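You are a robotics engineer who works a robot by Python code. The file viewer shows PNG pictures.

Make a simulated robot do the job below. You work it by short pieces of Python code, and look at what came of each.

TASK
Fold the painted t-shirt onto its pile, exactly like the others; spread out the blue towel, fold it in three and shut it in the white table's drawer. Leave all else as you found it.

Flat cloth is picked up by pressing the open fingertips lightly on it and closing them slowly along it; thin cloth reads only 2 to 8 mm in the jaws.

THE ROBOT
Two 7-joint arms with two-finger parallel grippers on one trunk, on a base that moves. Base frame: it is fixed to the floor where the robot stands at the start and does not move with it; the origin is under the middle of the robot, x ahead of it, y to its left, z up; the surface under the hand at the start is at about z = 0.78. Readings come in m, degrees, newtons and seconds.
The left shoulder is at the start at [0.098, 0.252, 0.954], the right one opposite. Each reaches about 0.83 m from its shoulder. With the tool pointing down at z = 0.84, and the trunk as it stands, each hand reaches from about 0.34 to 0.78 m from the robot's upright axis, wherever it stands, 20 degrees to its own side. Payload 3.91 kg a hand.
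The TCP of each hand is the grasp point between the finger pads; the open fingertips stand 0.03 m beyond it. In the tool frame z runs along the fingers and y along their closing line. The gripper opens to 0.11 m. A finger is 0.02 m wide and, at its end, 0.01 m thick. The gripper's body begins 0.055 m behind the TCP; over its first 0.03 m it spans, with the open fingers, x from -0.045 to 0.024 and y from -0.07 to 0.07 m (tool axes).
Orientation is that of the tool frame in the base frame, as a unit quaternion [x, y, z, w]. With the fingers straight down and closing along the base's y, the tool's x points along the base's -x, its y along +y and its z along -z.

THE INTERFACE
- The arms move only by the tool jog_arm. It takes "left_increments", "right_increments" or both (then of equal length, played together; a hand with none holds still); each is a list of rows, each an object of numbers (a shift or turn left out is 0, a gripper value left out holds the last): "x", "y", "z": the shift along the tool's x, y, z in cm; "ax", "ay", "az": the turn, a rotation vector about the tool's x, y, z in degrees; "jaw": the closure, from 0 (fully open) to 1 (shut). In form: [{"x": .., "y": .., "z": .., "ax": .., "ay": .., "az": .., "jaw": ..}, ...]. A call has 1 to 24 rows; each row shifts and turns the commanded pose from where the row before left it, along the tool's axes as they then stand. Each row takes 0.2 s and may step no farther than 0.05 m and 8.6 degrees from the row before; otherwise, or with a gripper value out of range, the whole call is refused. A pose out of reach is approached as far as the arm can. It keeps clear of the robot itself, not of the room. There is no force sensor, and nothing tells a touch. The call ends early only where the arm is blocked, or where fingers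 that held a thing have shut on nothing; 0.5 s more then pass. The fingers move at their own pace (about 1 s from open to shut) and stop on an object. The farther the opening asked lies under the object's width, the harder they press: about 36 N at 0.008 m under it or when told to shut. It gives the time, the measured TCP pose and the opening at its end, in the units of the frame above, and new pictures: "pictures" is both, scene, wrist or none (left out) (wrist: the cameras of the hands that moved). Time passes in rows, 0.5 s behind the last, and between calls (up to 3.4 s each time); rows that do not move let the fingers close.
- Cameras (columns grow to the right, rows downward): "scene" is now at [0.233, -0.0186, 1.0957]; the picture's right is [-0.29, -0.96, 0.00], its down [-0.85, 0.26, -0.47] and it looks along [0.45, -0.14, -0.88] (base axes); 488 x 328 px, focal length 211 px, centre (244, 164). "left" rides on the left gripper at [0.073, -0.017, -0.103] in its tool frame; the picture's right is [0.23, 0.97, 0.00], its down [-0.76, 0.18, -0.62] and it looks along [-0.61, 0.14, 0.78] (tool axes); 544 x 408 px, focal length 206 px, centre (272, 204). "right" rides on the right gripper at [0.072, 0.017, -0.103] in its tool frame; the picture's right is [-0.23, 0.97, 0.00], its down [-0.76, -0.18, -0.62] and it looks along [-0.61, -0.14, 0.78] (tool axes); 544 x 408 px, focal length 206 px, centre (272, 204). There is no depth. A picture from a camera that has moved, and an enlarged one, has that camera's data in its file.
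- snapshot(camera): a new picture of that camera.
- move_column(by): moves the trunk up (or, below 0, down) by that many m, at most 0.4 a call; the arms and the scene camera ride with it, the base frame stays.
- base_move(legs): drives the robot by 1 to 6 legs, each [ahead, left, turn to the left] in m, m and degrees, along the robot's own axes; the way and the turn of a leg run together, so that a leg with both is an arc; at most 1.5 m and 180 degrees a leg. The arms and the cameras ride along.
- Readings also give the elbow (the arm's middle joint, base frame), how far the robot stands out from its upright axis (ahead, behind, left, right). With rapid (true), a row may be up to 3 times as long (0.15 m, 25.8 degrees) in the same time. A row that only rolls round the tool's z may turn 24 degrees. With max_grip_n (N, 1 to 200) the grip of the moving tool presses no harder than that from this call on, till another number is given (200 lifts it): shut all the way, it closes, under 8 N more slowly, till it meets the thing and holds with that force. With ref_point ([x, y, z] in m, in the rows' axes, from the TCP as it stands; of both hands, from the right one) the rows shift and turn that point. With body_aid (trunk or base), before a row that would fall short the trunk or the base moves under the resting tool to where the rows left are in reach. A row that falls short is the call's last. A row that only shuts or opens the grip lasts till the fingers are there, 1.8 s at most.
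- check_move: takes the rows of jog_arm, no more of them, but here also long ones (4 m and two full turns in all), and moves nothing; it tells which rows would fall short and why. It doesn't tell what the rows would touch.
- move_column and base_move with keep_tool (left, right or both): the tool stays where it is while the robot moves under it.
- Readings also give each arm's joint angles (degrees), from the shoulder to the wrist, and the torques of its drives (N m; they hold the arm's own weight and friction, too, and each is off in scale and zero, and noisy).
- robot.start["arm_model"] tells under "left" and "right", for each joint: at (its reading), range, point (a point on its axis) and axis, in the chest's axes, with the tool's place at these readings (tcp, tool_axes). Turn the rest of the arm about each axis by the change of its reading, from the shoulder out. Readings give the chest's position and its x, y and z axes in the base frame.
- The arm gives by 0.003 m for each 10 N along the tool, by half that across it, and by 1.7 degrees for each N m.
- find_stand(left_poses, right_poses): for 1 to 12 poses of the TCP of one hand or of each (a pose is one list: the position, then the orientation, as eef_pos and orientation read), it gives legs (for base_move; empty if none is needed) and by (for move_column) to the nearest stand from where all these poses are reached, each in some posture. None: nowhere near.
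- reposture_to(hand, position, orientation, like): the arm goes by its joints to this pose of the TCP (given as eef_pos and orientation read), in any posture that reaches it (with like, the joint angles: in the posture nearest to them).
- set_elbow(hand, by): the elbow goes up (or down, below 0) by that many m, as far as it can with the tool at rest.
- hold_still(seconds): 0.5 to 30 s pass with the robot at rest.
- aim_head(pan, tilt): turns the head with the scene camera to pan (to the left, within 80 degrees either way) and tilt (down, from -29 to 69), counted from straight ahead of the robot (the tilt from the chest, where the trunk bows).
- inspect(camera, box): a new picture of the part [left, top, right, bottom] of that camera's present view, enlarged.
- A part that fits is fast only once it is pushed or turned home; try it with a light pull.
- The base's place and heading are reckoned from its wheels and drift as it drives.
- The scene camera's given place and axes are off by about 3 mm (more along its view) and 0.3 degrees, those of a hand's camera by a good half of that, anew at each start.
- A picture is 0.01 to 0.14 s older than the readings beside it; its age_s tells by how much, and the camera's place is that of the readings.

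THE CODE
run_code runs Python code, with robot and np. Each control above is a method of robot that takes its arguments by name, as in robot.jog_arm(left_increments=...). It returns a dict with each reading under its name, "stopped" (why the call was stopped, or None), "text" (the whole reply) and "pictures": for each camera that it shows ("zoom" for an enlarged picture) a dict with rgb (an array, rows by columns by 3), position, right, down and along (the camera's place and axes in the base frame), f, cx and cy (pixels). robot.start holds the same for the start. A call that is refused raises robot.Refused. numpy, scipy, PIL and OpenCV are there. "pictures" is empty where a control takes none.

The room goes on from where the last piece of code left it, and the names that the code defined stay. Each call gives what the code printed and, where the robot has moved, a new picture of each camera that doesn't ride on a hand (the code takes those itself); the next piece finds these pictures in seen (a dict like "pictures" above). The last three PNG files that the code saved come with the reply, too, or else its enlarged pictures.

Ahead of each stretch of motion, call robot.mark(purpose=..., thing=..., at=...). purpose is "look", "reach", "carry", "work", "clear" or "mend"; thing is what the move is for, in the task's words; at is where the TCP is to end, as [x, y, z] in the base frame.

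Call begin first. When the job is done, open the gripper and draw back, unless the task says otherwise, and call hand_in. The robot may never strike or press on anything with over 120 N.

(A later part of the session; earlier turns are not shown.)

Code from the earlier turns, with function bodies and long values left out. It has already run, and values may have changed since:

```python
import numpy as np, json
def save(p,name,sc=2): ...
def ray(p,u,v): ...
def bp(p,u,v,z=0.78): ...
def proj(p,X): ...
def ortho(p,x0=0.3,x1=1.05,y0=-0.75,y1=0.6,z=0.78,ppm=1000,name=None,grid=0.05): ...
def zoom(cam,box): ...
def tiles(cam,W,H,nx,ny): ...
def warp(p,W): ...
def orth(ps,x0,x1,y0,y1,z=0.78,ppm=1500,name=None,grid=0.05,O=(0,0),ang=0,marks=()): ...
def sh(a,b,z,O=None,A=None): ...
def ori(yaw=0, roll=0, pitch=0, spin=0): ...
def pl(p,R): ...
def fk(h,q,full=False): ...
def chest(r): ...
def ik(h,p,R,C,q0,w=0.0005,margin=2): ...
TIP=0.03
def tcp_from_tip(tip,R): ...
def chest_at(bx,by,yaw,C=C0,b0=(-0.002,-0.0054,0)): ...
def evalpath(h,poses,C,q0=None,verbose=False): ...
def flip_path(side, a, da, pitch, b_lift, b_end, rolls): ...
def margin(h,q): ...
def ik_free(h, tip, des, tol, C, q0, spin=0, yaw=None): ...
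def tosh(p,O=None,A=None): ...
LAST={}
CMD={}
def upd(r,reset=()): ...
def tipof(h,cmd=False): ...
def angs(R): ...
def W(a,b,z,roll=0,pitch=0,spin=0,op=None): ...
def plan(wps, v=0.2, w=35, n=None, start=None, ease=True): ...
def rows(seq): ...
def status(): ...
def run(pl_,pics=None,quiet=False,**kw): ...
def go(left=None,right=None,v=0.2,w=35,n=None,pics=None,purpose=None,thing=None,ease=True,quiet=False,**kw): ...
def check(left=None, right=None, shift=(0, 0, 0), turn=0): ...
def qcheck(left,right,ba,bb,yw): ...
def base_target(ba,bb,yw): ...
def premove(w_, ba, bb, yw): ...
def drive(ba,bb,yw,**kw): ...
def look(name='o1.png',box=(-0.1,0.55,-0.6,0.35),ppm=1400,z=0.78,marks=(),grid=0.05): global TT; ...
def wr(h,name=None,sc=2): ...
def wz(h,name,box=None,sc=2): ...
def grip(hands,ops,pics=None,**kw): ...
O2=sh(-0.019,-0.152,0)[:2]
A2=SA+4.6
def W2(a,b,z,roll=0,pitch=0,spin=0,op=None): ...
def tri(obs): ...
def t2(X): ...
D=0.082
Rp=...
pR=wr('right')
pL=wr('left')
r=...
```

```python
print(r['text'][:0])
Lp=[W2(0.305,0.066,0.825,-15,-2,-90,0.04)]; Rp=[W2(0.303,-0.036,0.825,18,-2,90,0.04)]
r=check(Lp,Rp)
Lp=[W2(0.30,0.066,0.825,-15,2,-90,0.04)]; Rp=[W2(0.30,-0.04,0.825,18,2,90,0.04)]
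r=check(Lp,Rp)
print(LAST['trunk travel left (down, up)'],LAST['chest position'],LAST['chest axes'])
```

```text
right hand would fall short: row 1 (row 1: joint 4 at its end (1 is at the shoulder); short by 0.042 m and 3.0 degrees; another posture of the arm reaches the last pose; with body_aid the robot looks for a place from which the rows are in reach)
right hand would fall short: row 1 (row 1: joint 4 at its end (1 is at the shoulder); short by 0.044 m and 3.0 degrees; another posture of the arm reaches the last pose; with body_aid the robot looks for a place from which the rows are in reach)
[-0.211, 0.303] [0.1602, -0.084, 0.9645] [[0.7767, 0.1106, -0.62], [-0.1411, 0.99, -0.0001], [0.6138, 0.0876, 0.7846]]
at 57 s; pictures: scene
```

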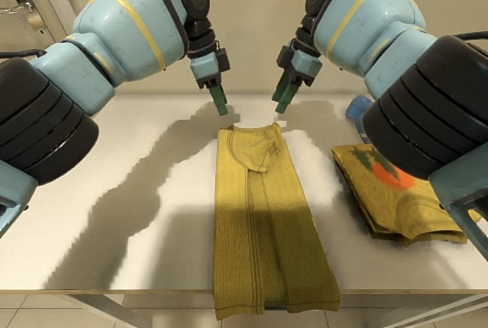

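```python
C=chest(LAST); q0=np.array(LAST['right_joint angles'])
wq=W2(0.303,-0.036,0.84,18,-2,90); pt=tcp_from_tip(wq[0],wq[1])
qq=q0.copy(); qq[3]=35; qq[1]=8; qq[0]=132; qq[6]=-65
q,e,ea,el=ik('right',pt,wq[1],C,qq); print(q.round(1),e,ea,el)
for s in np.linspace(0,1,5):
    a,b=fk('right',q0+(q-q0)*s); tip=C[0]+C[1]@(a+b[:,2]*TIP); print(t2(tip))
robot.mark(purpose='mend',thing='bend the right elbow off its stop, over the painted t-shirt',at=[round(float(x),3) for x in pt])
r=robot.reposture_to(hand='right',position=[float(x) for x in pt],orientation=[float(x) for x in wq[1].as_quat()],like=[float(x) for x in q])
upd(r,('right',)); print(r['stopped']); status()
```

```text
[131.4   4.5 -69.8  36.2  92.2 -97.9 -61.2] 1.229144586689933e-07 3.576518616326887e-05 [ 0.5406304  -0.28240291  0.98013623]
[ 0.326  -0.0617  0.8527]
[ 0.3258 -0.0542  0.8506]
[ 0.3218 -0.0473  0.8478]
[ 0.3142 -0.0412  0.8443]
[ 0.3029 -0.036   0.84  ]
None
left tip ab [ 0.3051 -0.0637] z 0.8497 ang [-15.    1.2 -85.5] op 0.0388 err mm [ 0.4 -0.1 -0.2] q [134, -1, -72, 28, 89, -95, -55] tq [24.89, -0.11, 2.84, 2.99]
right tip ab [ 0.2856 -0.1639] z 0.8402 ang [17.9 -3.2 94.1] op 0.0452 err mm [0. 0. 0.] q [131, 5, -68, 38, 91, -98, -60] tq [20.92, 0.26, 3.43, 1.61]
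at 59 s; pictures: scene
```

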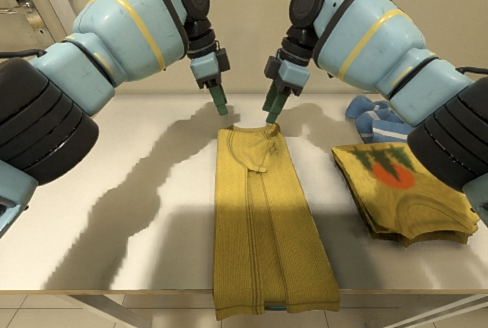

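```python
robot.mark(purpose='reach',thing='painted t-shirt (both shoulders)',at=[round(float(x),3) for x in tcp_from_tip(*W2(0.335,-0.05,0.84,18,-2,90)[:2])])
r=drive(-0.37,-0.118,0,keep_tool='left'); print(r['text'][:200])
pR=wr('right'); pL=wr('left')
orth(pL,0.24,0.40,-0.12,0.13,z=0.785,ppm=4000,name='o2.png',O=O2,ang=A2,grid=0.02)
orth(pR,0.24,0.40,-0.12,0.13,z=0.785,ppm=4000,name='o3.png',O=O2,ang=A2,grid=0.02)
r=check([W2(0.337,0.068,0.80,-15,-2,-90),W2(0.337,0.068,0.782,-15,-2,-90)],[W2(0.335,-0.047,0.80,18,-2,90),W2(0.335,-0.064,0.783,18,-2,90)])
```

```text
leg [ 0.035 -0.012 -0.13 ] None [0.1159, -0.1026, 7.9] [-0.369 -0.119] [0.76, 0.32, 0.36, 0.33]
left tip ab [ 0.3042 -0.0622] z 0.8498 ang [-14.9   1.2 -85.5] op 0.0388 err mm [0. 0. 0.] q [130, 11, -70, 53, 90, -96, -42] tq [24.33, -1.91, 4.92, 3.3]
right tip ab [ 0.3197 -0.1759] z 0.8403 ang [18.  -3.1 94.1] op 0.0452 err mm [0. 0. 0.] q [131, 5, -68, 37, 91, -98, -60] tq [21.6, 0.29, 3.36, 1.62]
time: 60.3
left_eef_pos: [0.7729, 0.0562, 0.8788]
left_orientation: [0.619, 0.774, -0.081, 0.102]
left_grip_width: 0.0388
left_joint angles: [130.5, 10.8, -70.0, 53.4, 89.7, -96.5, -41.7]
left_joint t
every row is in reach
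at 60 s; pictures: scene, o2.png, o3.png
```

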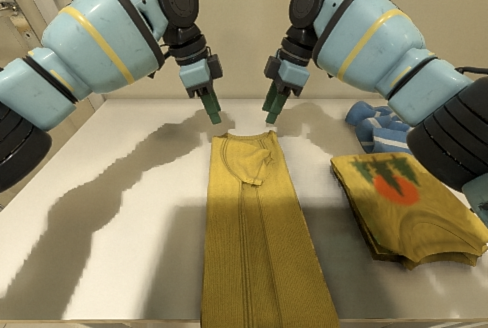

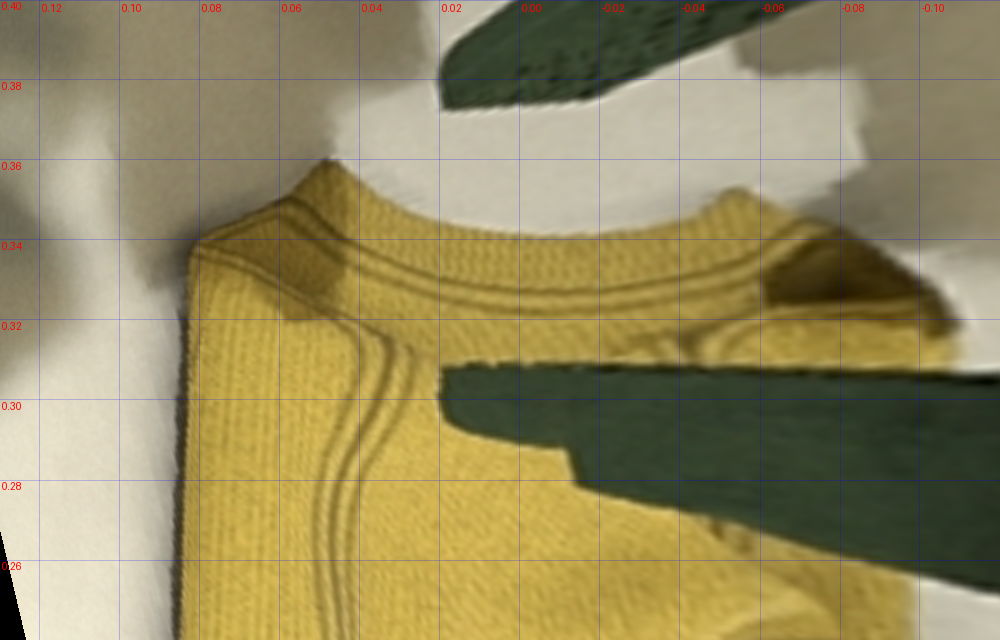

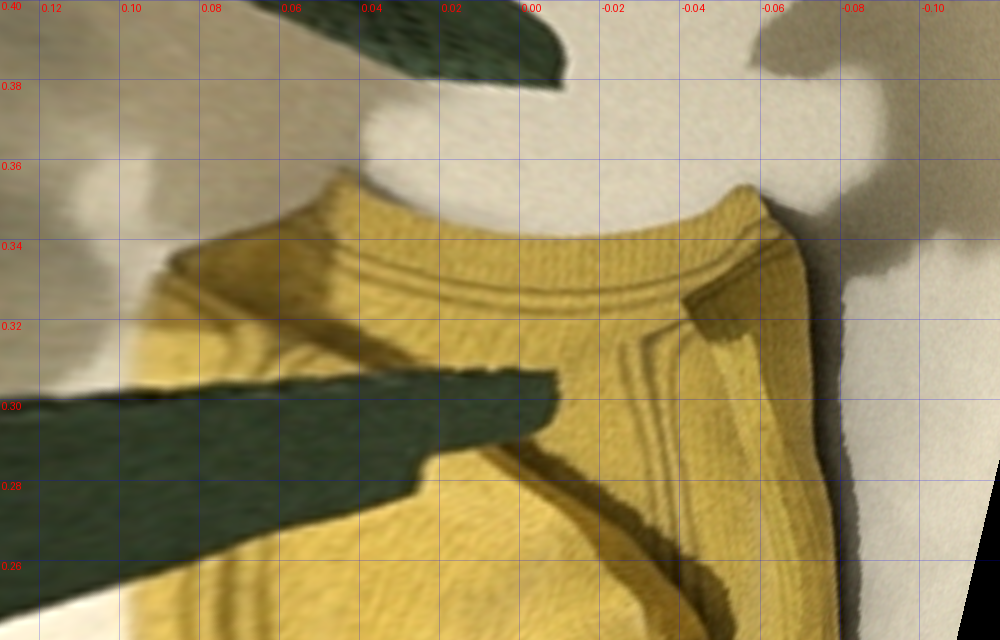

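```python
Lp=[W2(0.337,0.067,0.805,-15,-2,-90,0.04),W2(0.337,0.068,0.792,-15,-2,-90),W2(0.337,0.068,0.782,-15,-2,-90)]
Rp=[W2(0.335,-0.046,0.80,18,-2,90,0.04),W2(0.335,-0.058,0.79,18,-2,90),W2(0.335,-0.065,0.7825,18,-2,90)]
go(Lp,Rp,v=0.06,purpose='reach',thing='painted t-shirt (both shoulders)')
wz('left','wl.png',[160,70,400,250]); wz('right','wr.png',[150,70,390,250]); save(zoom('scene',[195,95,300,165]),'z1.png',2)
```

```text
t 62.2 rows 7
left tip ab [ 0.3111 -0.0573] z 0.7838 ang [-15.   -0.9 -85.4] op 0.0388 err mm [-0.4 -0.2  1.8] q [124, 10, -71, 51, 87, -93, -46] tq [22.63, -1.51, 4.32, 3.27]
right tip ab [ 0.32   -0.1896] z 0.7844 ang [18.  -3.4 94.5] op 0.0394 err mm [-0.2  0.3  1.9] q [125, 8, -68, 42, 89, -94, -61] tq [19.78, 0.09, 3.03, 0.93]
at 62 s; pictures: scene, wl.png, wr.png, z1.png
```

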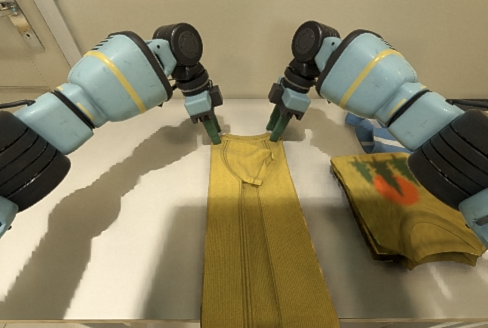

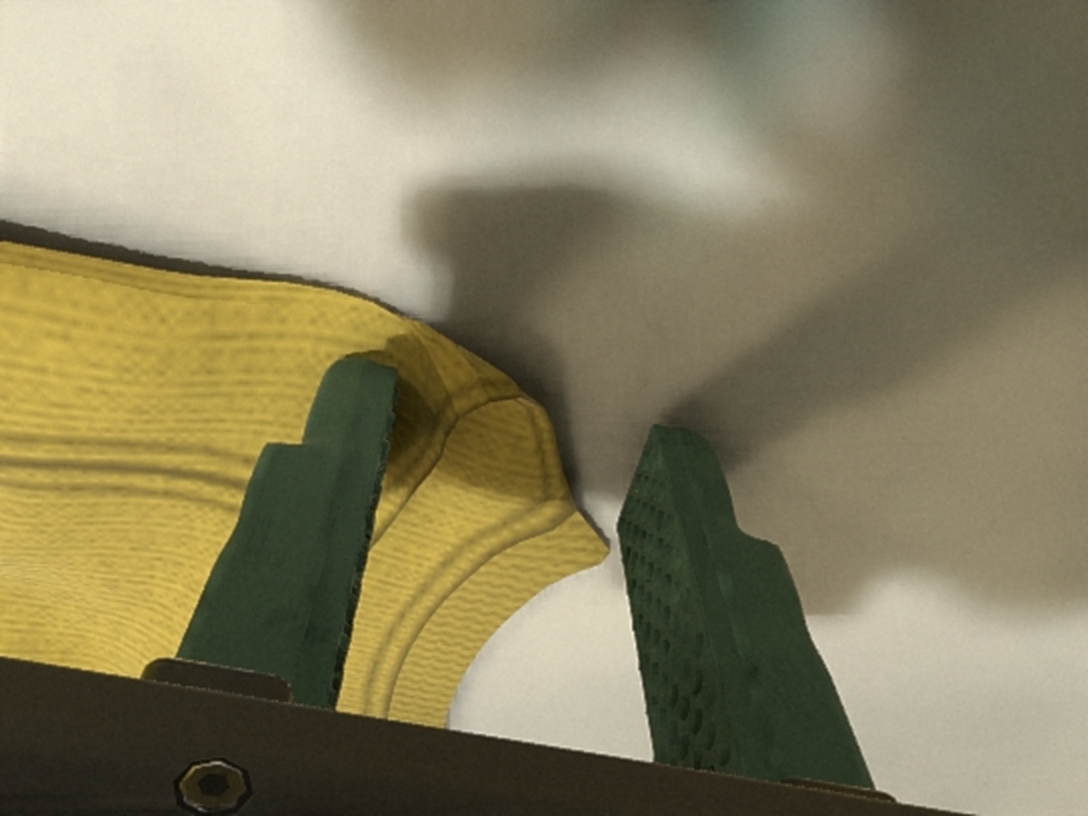

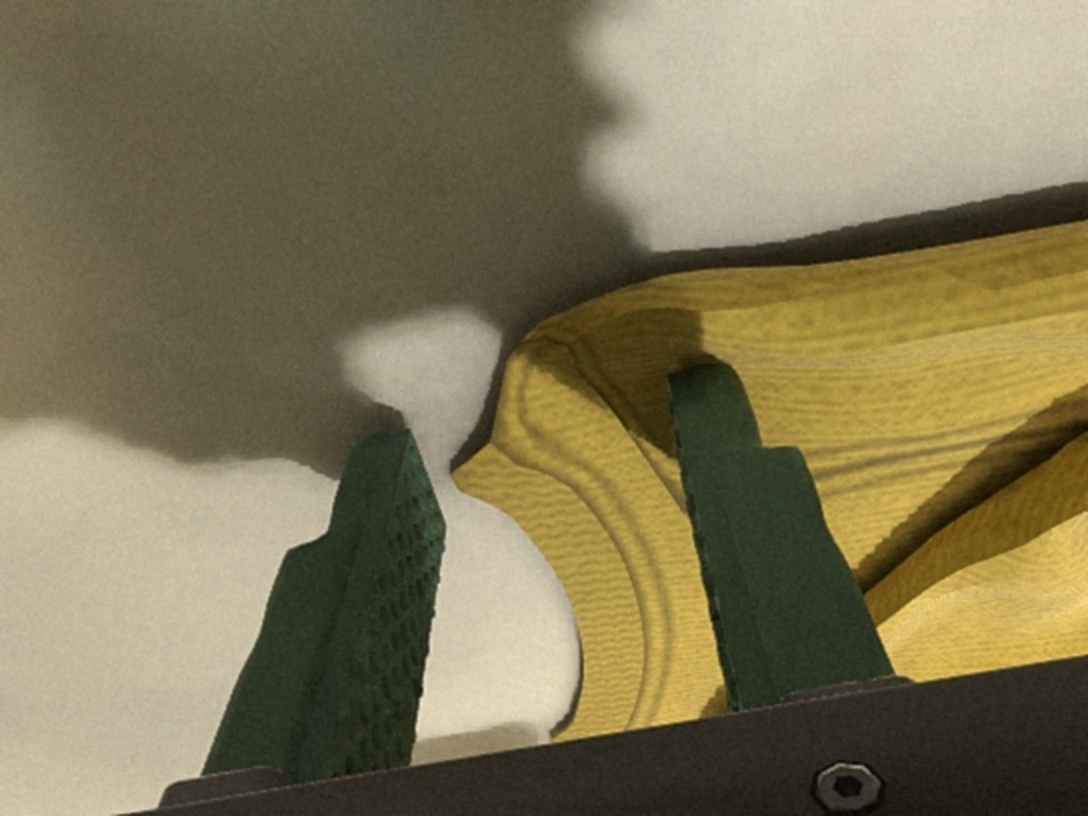

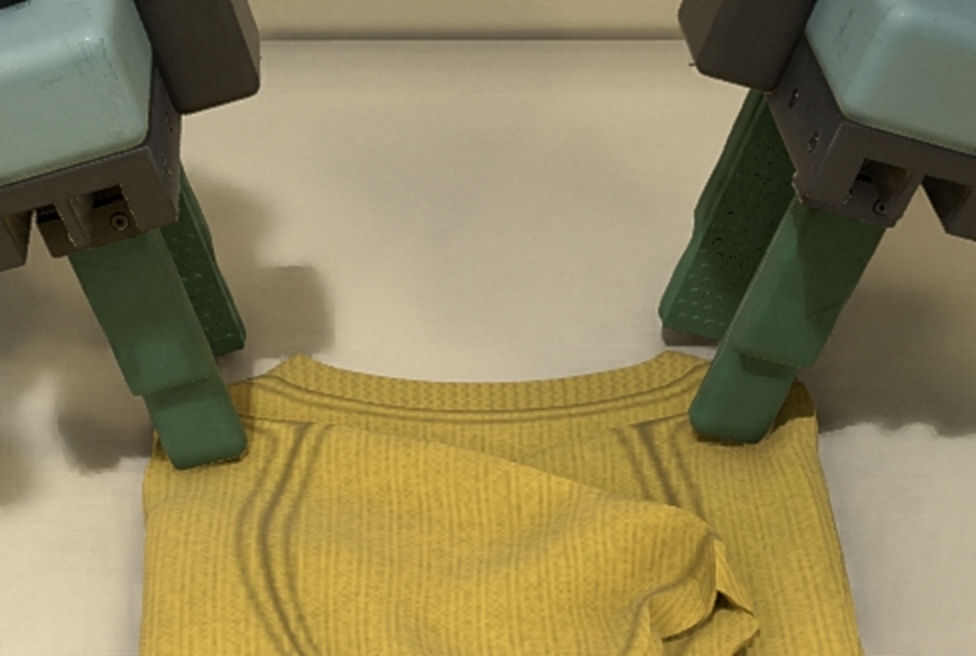

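```python
go([W2(0.3195,0.068,0.7815,-15,-2,-90,0.0)],[W2(0.3175,-0.065,0.782,18,-2,90,0.0)],n=6,ease=False,purpose='work',thing='pinch both shoulders of the painted t-shirt')
wz('left','wl.png',[160,70,400,250]); wz('right','wr.png',[150,70,390,250]); save(zoom('scene',[195,95,300,165]),'z1.png',2)
```

```text
t 63.7 rows 6
left tip ab [ 0.2948 -0.0589] z 0.7844 ang [-15.1  -0.6 -85.4] op 0.0039 err mm [ 0.8 -0.1  2.9] q [123, 13, -70, 59, 87, -93, -41] tq [20.38, -0.87, 3.75, 3.83]
right tip ab [ 0.3036 -0.1912] z 0.7843 ang [18.  -3.1 94.5] op 0.0 err mm [0.9 0.3 2.3] q [123, 13, -68, 53, 89, -94, -56] tq [17.37, -0.16, 3.55, 1.49]
at 64 s; pictures: scene, wl.png, wr.png, z1.png
```

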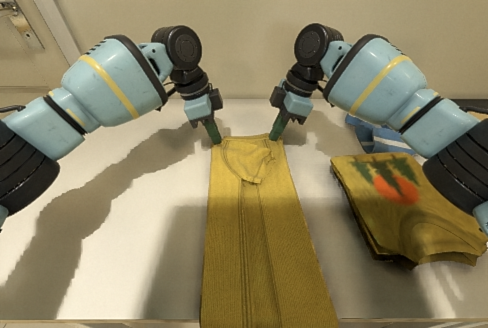

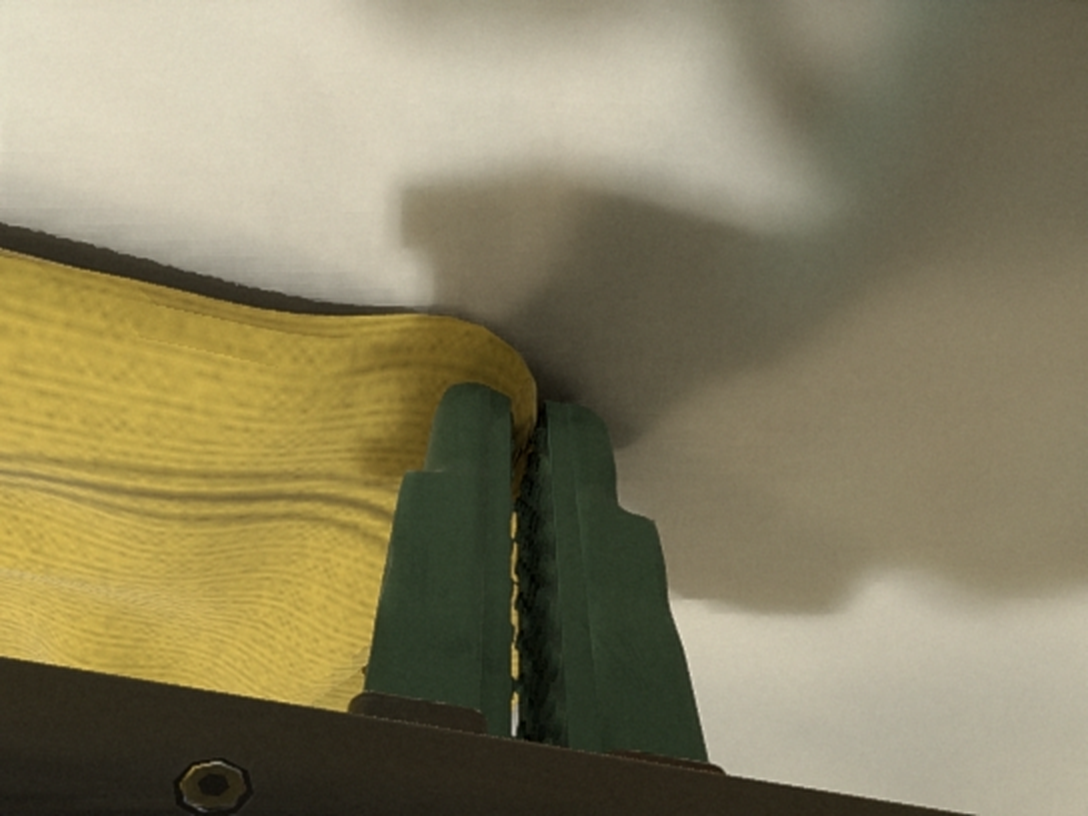

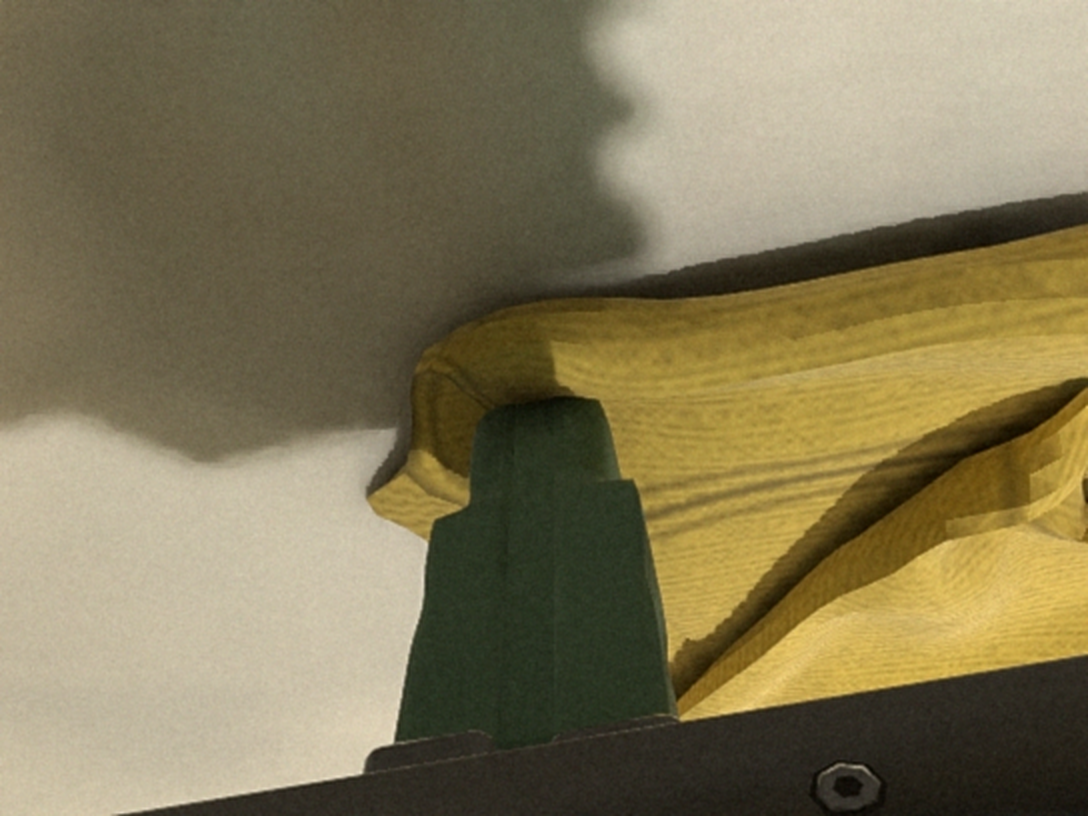

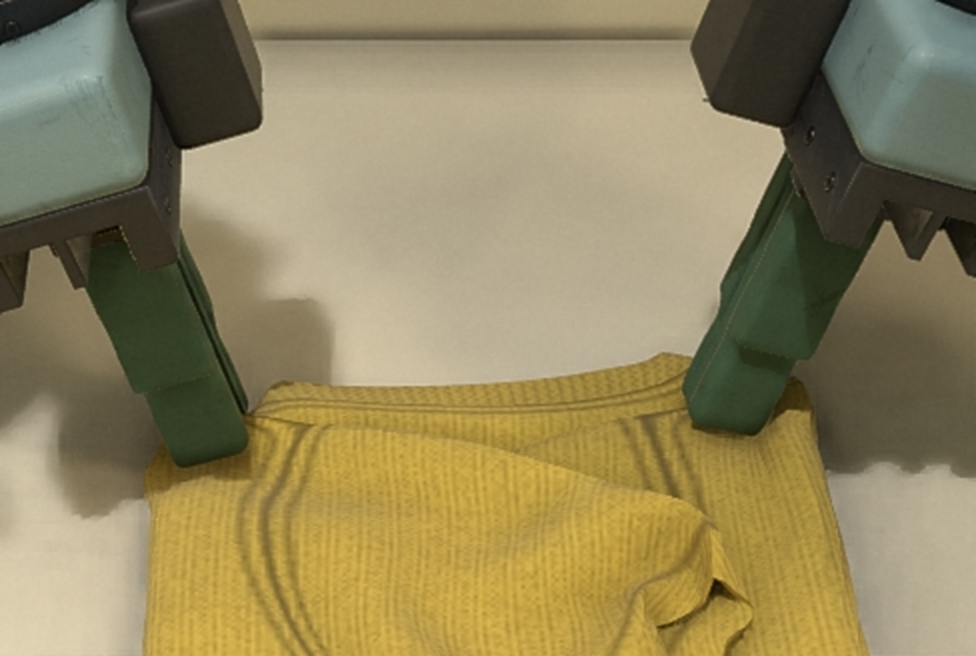

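```python
Rp=[W2(0.319,-0.065,0.797,15,-3,90,0.008),W2(0.331,-0.066,0.797,9,-6,90,0.045),W2(0.331,-0.066,0.7795,8,-6,90,0.045)]
r=check(None,Rp)
if 'every row' in r['text']:
    go(right=Rp,v=0.05,w=20,purpose='mend',thing='regrip the right shoulder of the painted t-shirt')
    wz('right','wr.png',[150,70,390,250]); save(zoom('scene',[195,95,300,165]),'z1.png',2)
```

```text
every row is in reach
t 65.6 rows 7
left tip ab [ 0.2941 -0.059 ] z 0.7843 ang [-15.   -0.5 -85.4] op 0.0039 err mm [ 0.2 -0.4  2.8] q [123, 13, -70, 59, 87, -93, -41] tq [20.1, -0.75, 3.92, 3.83]
right tip ab [ 0.3165 -0.1917] z 0.7826 ang [ 7.7 -6.4 94.4] op 0.0444 err mm [ 0.4 -0.4  3.1] q [128, 0, -72, 29, 84, -100, -65] tq [17.8, -0.88, 1.81, 1.14]
at 66 s; pictures: scene, wr.png, z1.png
```

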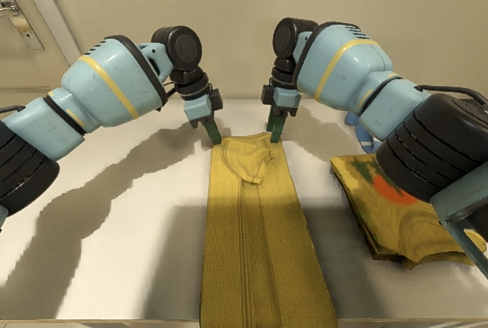

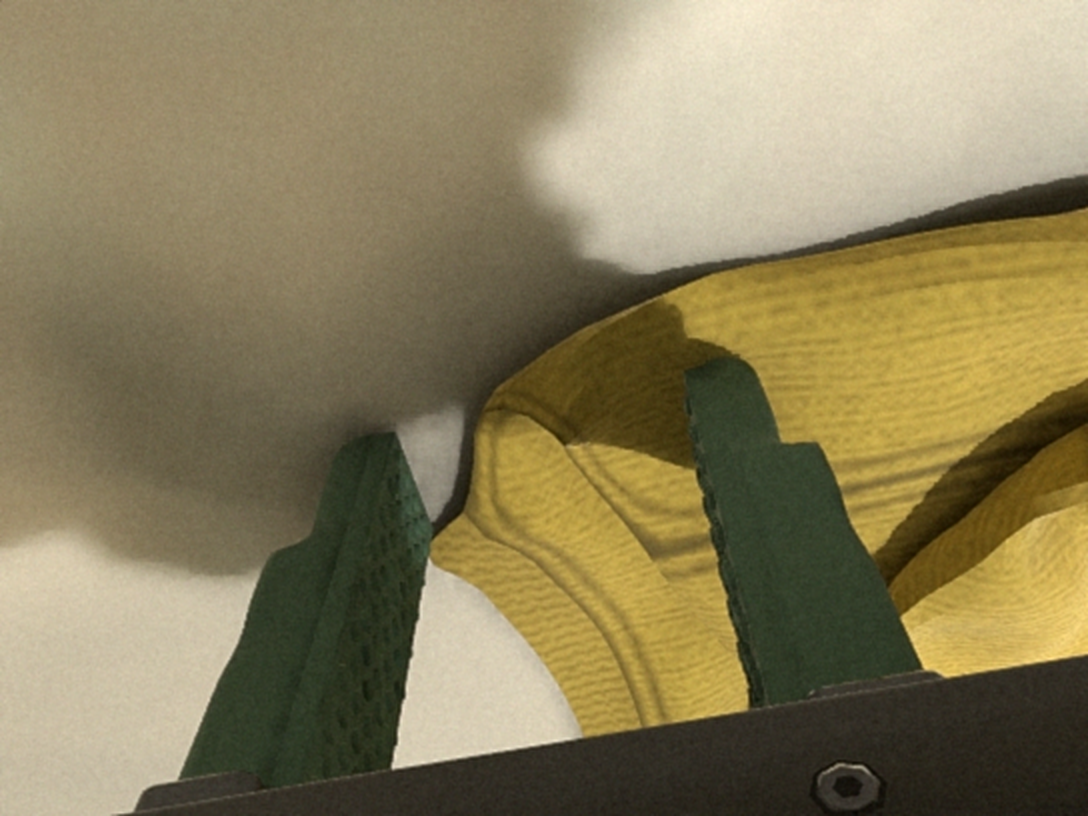

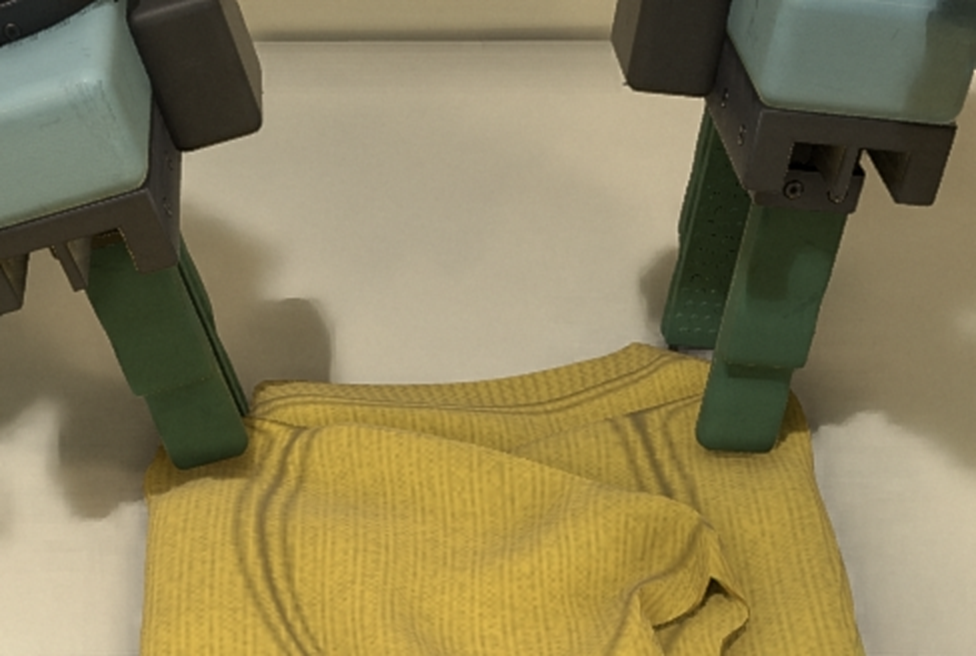

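```python
go(right=[W2(0.311,-0.066,0.7795,8,-6,90,0.0)],n=7,ease=False)
wz('right','wr.png',[150,70,390,250]); save(zoom('scene',[195,95,300,165]),'z1.png',2)
```

```text
t 67.6 rows 7
left tip ab [ 0.2941 -0.059 ] z 0.7843 ang [-15.1  -0.6 -85.4] op 0.0039 err mm [ 0.1 -0.3  2.8] q [123, 13, -70, 59, 87, -93, -41] tq [20.81, -1.68, 3.65, 3.55]
right tip ab [ 0.2977 -0.1924] z 0.7834 ang [ 7.5 -6.3 94.7] op 0.0075 err mm [1.4 0.6 3.9] q [127, 6, -74, 44, 88, -100, -57] tq [16.69, 0.02, 2.66, 0.72]
at 68 s; pictures: scene, wr.png, z1.png
```

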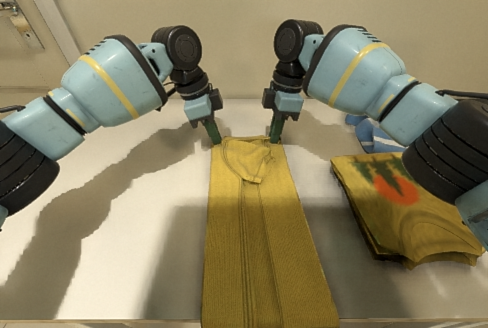

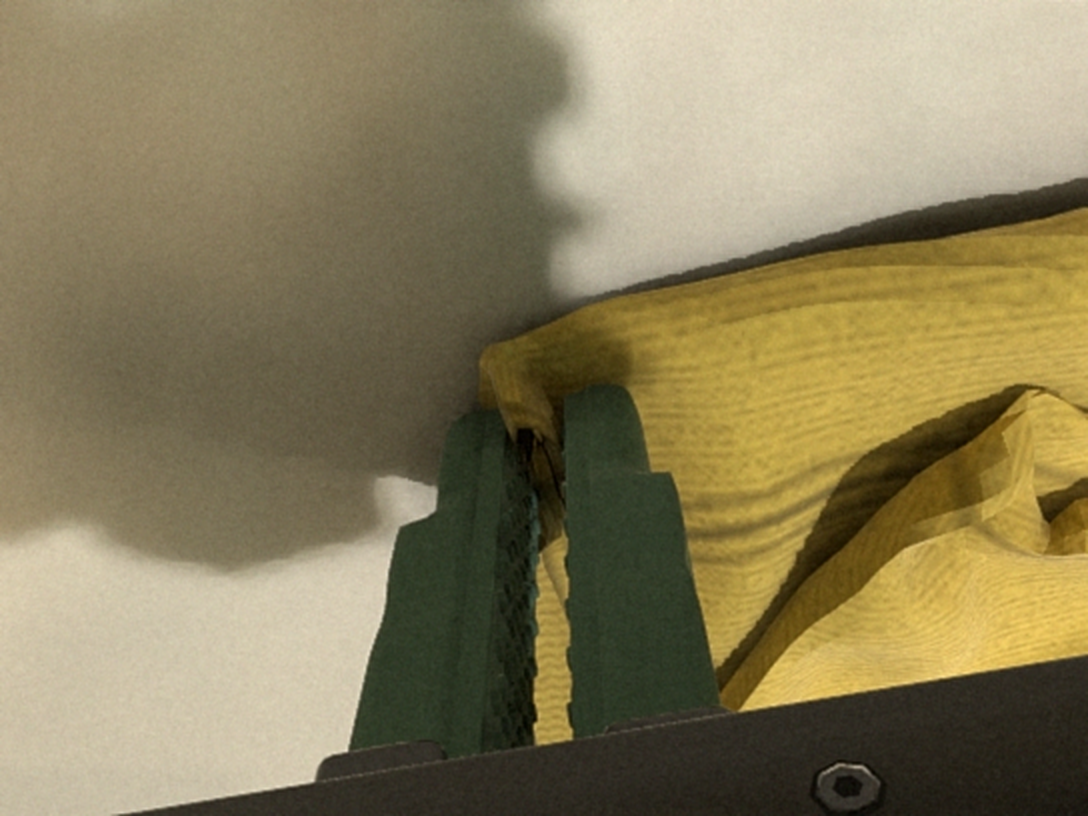

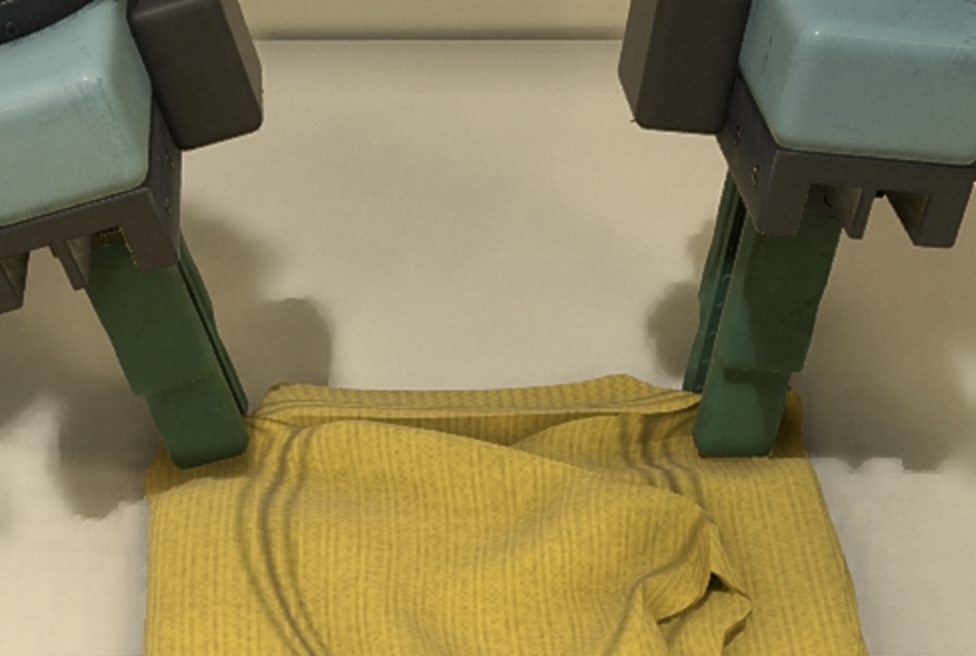

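```python
Lp=[W2(0.316,0.068,0.805,-15,0,-90),W2(0.285,0.068,0.845,-16,12,-90),W2(0.20,0.069,0.865,-18,30,-90)]
Rp=[W2(0.308,-0.066,0.805,9,-3,90),W2(0.285,-0.067,0.845,14,11,90),W2(0.207,-0.068,0.865,18,30,90)]
r=check(Lp,Rp)
if 'every row' in r['text']:
    go(Lp,Rp,v=0.10,w=25,purpose='work',thing='fold the painted t-shirt in half')
    wr('left','wl.png'); wr('right','wr.png'); save(robot.snapshot(camera='scene')['pictures']['scene'],'s.png',2.5)
```

```text
every row is in reach
t 70.1 rows 10
left tip ab [ 0.1749 -0.0672] z 0.8647 ang [-15.6  31.1 -85. ] op 0.0037 err mm [ 0.1  0.  -0.3] q [128, 31, -72, 119, 68, -90, 4] tq [18.21, -1.29, 7.22, 1.71]
right tip ab [ 0.1932 -0.2027] z 0.8644 ang [20.6 28.3 94.6] op 0.0036 err mm [ 0.4  0.5 -0.6] q [123, 37, -67, 117, 71, -85, -13] tq [15.61, -0.08, 5.39, -0.96]
at 70 s; pictures: scene, wl.png, wr.png, s.png
```

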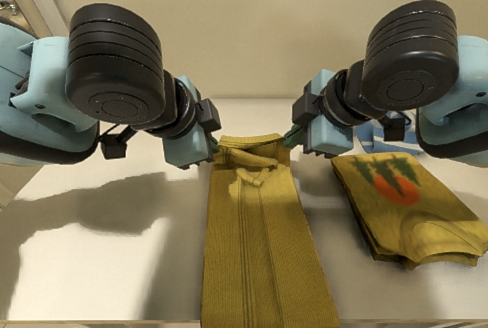

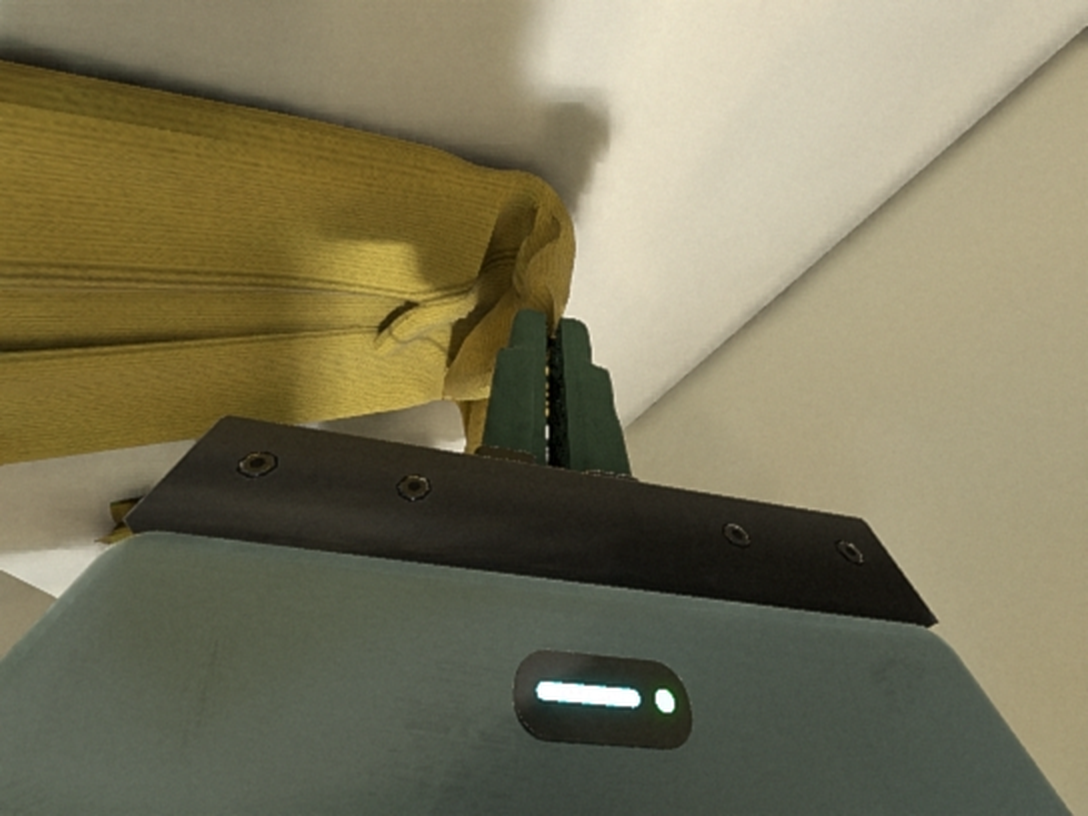

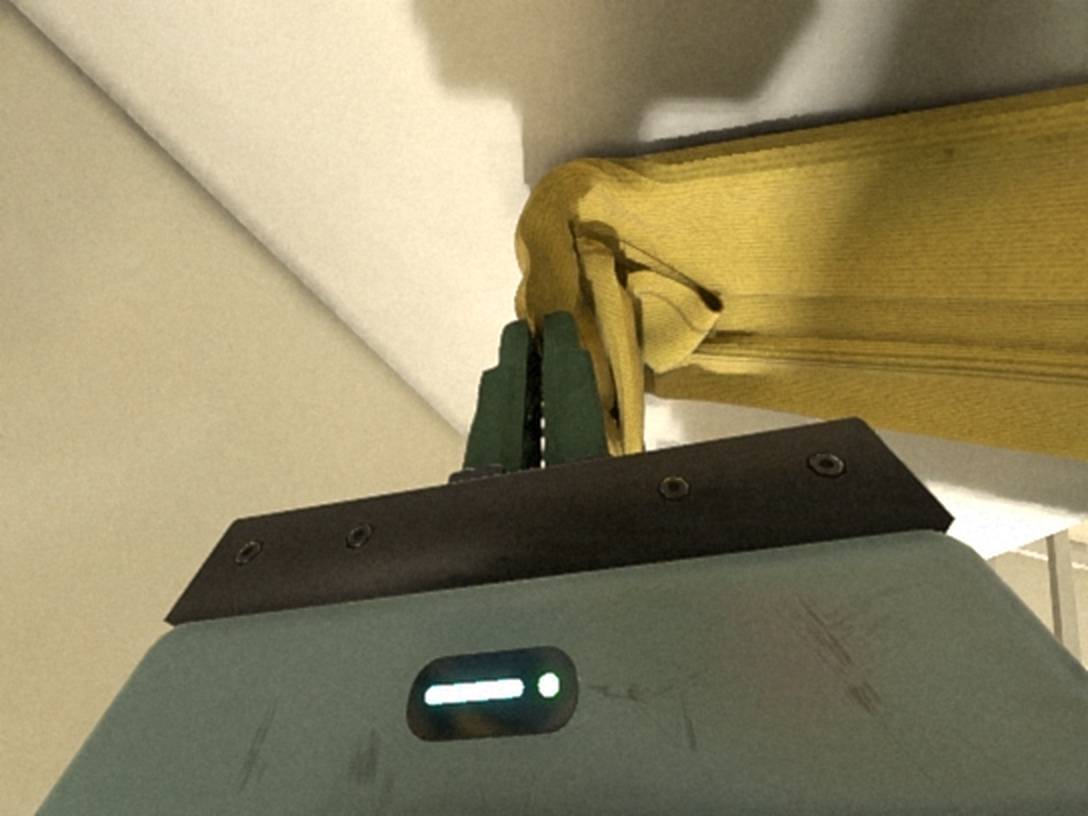

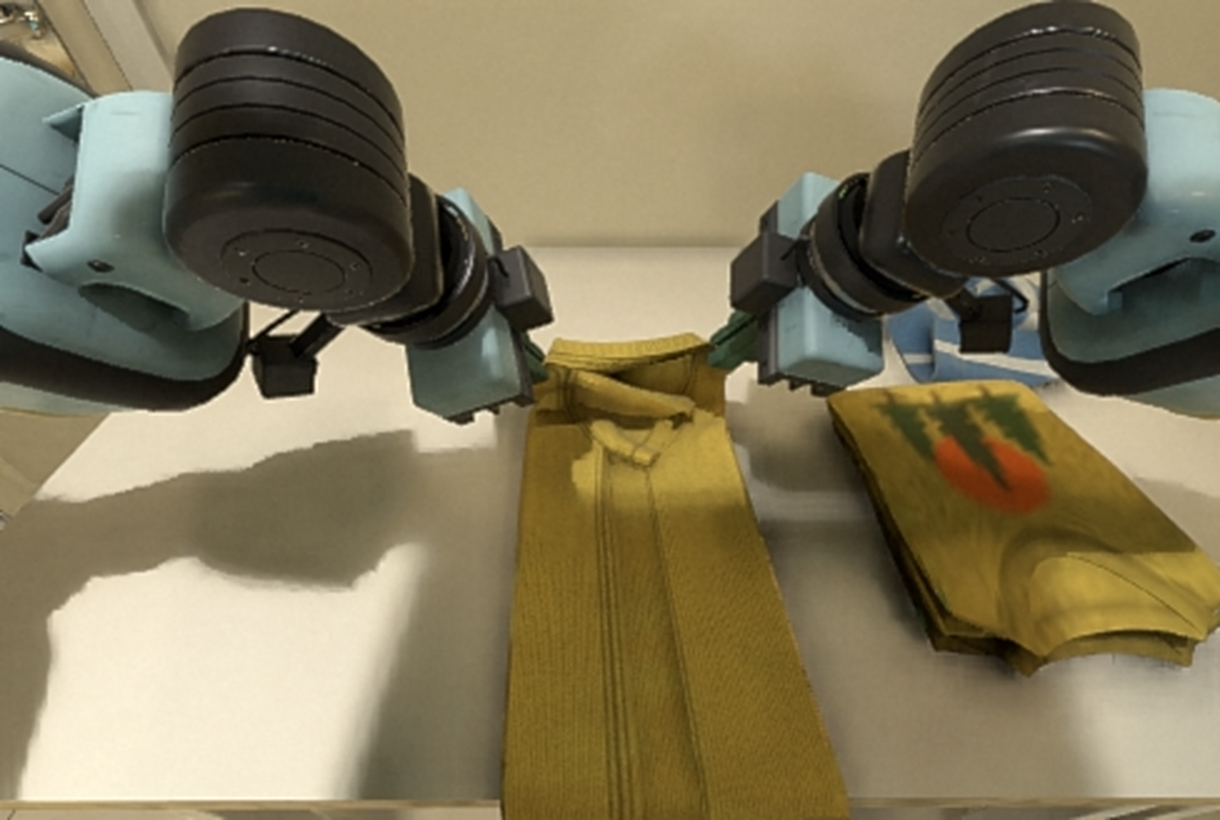

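```python
save(zoom('scene',[205,125,300,195]),'z1.png',2.5); save(zoom('right',[240,60,380,230]),'z2.png',2.2); save(zoom('left',[160,70,310,230]),'z3.png',2.2)
```

```text
at 70 s; pictures: z1.png, z2.png, z3.png
```

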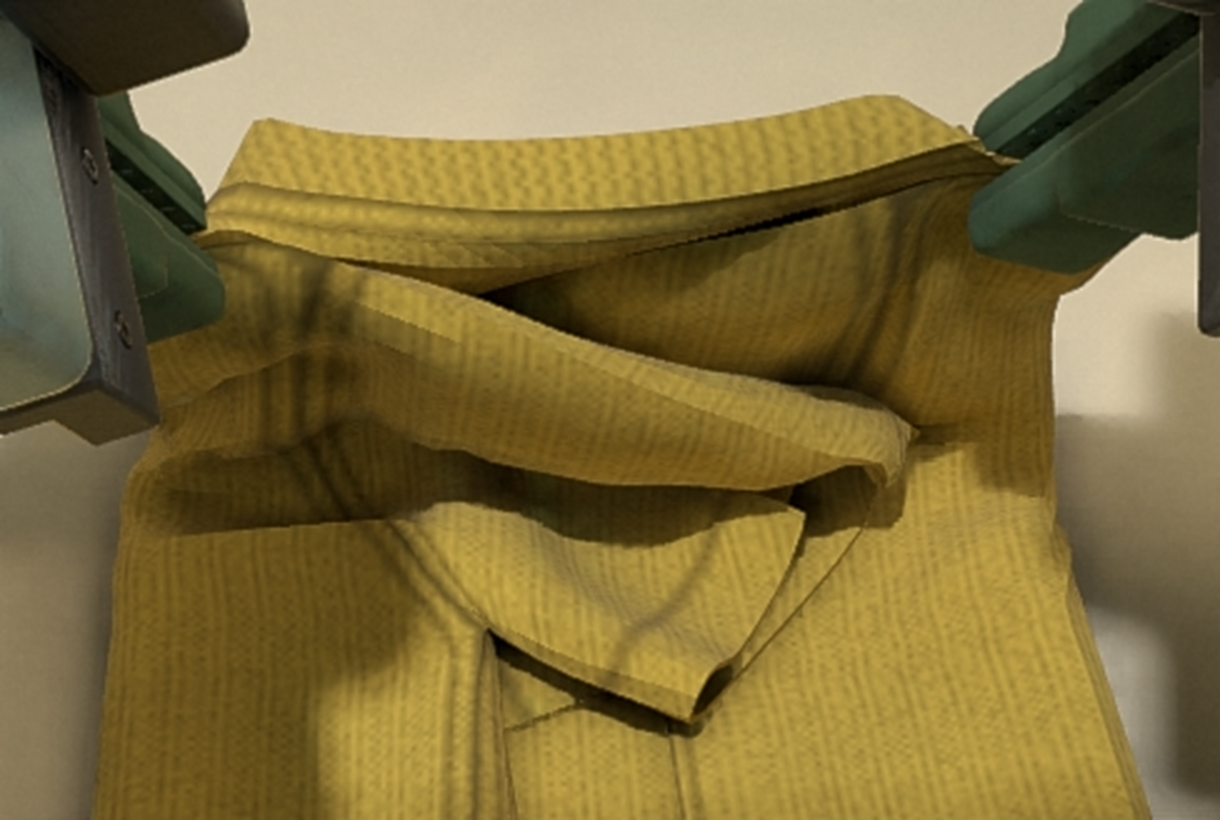

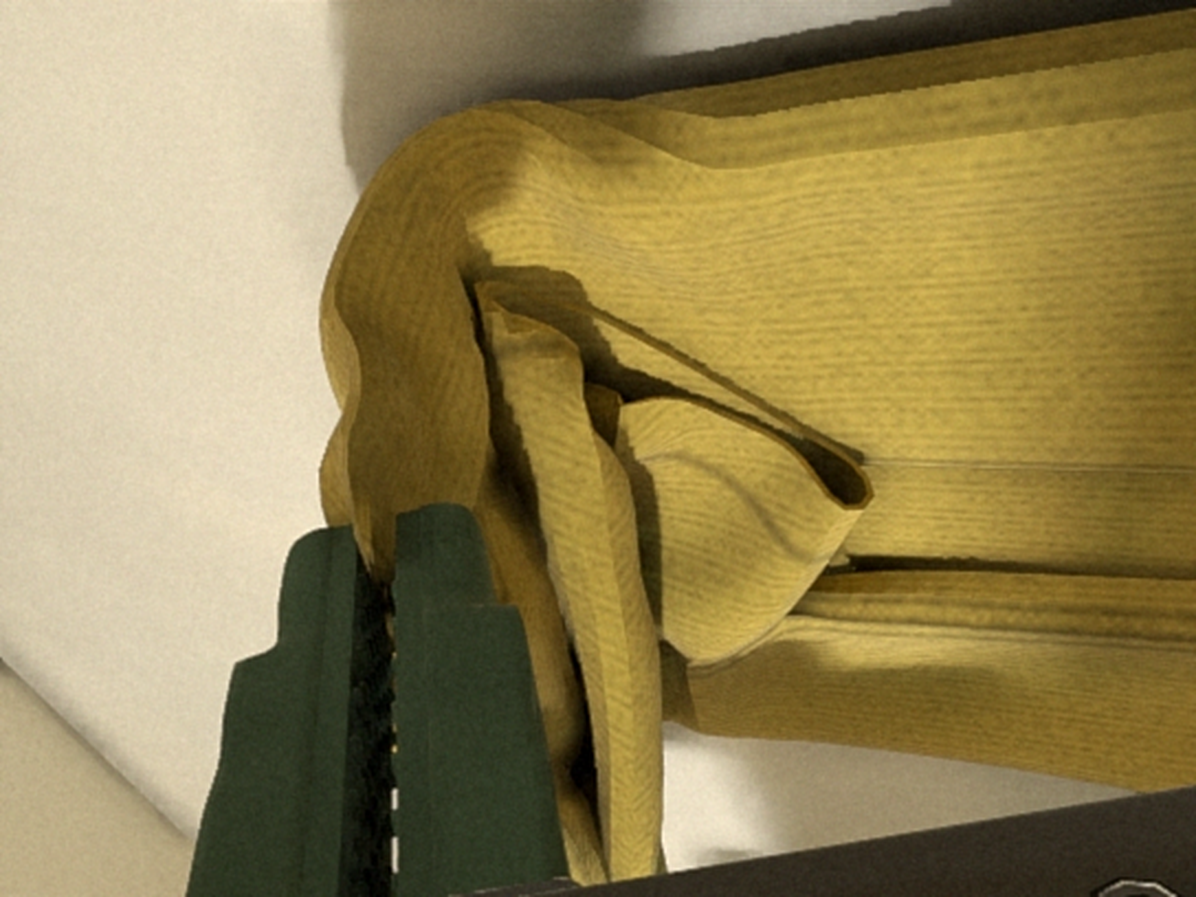

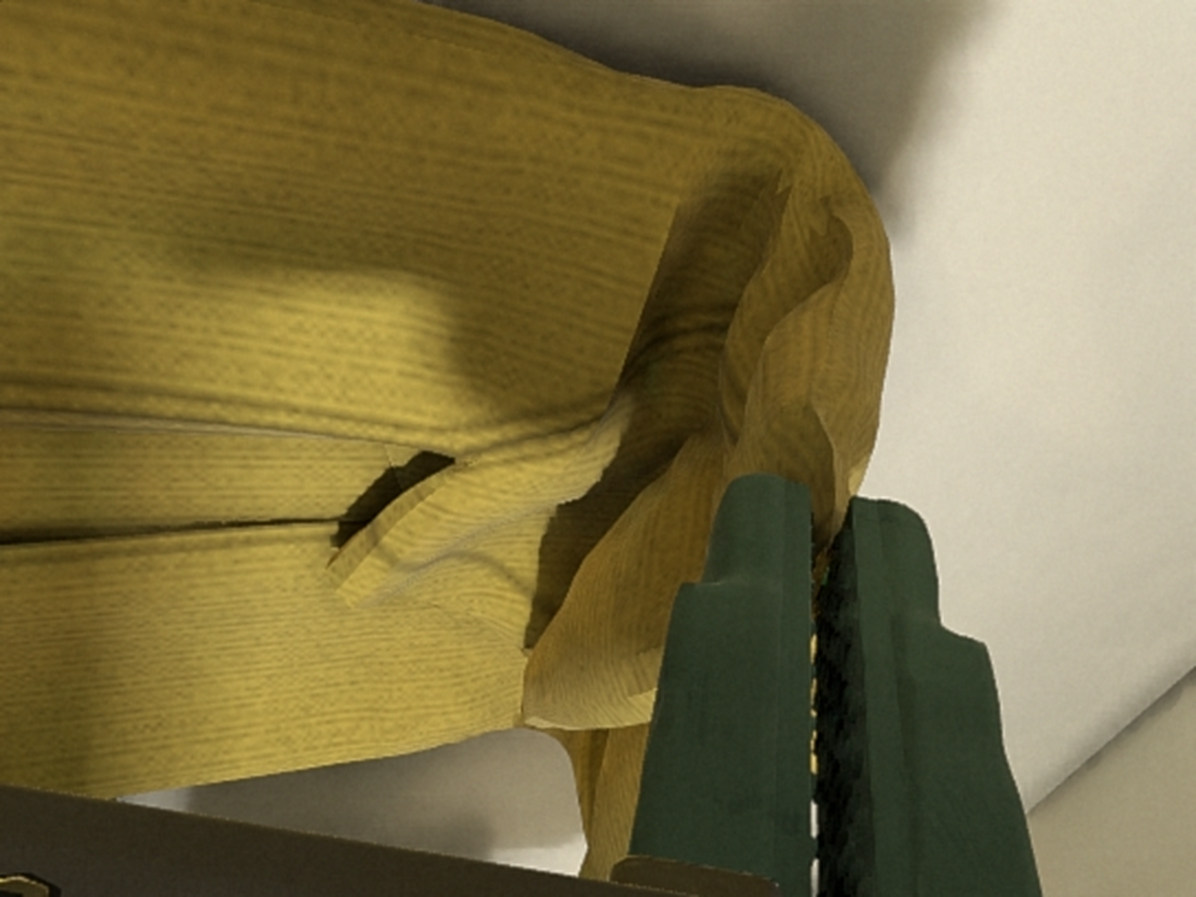

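```python
robot.mark(purpose='work',thing='fold the painted t-shirt in half',at=[round(float(x),3) for x in CMD['left'][0]])
r=drive(-0.60,-0.155,0,keep_tool='both')
Lp=[W2(0.15,0.069,0.90,-18,35,-90),W2(0.075,0.069,0.905,-18,42,-90),W2(0.01,0.069,0.865,-18,48,-90),W2(-0.03,0.069,0.825,-18,52,-90)]
Rp=[W2(0.158,-0.068,0.90,18,35,90),W2(0.083,-0.068,0.905,18,42,90),W2(0.018,-0.068,0.865,18,48,90),W2(-0.022,-0.068,0.825,18,52,90)]
r=check(Lp+[W2(-0.06,0.069,0.795,-18,55,-90),W2(-0.09,0.069,0.81,-18,55,-90)],Rp+[W2(-0.05,-0.068,0.795,18,55,90),W2(-0.08,-0.068,0.81,18,55,90)])
```

```text
leg [-0.231 -0.036  0.17 ] None [-0.1042, -0.1695, 8.2] [-0.597 -0.155] [0.81, 0.32, 0.4, 0.35]
left tip ab [ 0.1807 -0.0655] z 0.8648 ang [-15.4  31.5 -84.4] op 0.0037 err mm [0. 0. 0.] q [129, 16, -72, 60, 70, -73, -37] tq [25.04, -0.92, 5.95, 3.24]
right tip ab [ 0.1996 -0.2004] z 0.8646 ang [20.8 28.5 95.3] op 0.0036 err mm [0. 0. 0.] q [129, 7, -67, 45, 72, -72, -54] tq [21.58, 0.12, 3.83, 1.66]
every row is in reach
at 75 s; pictures: scene
```

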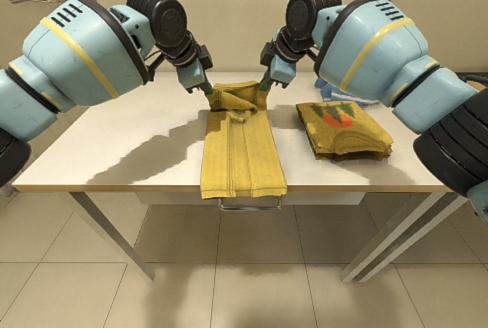

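```python
look(box=(-0.2,0.45,-0.7,0.35),ppm=1200); TB=TT
ZD=zoom('scene',[130,160,380,240]); save(ZD,'z1.png',2.5)
go(Lp,Rp,v=0.10,w=25,purpose='work',thing='fold the painted t-shirt in half')
pL=wr('left','wl.png'); pR=wr('right','wr.png')
```

```text
t 78.8 rows 15
left tip ab [-0.0542 -0.0851] z 0.8242 ang [-12.   53.  -82.3] op 0.0036 err mm [ 0.1  0.6 -0.8] q [122, 31, -83, 133, 34, -95, 19] tq [17.5, -0.74, 6.44, 1.98]
right tip ab [-0.0355 -0.221 ] z 0.8248 ang [23.1 50.4 96.8] op 0.0036 err mm [-0.1  0.5 -0.2] q [115, 37, -76, 131, 34, -85, 4] tq [14.14, 0.62, 5.03, 0.6]
at 81 s; pictures: scene, z1.png, wl.png, wr.png
```

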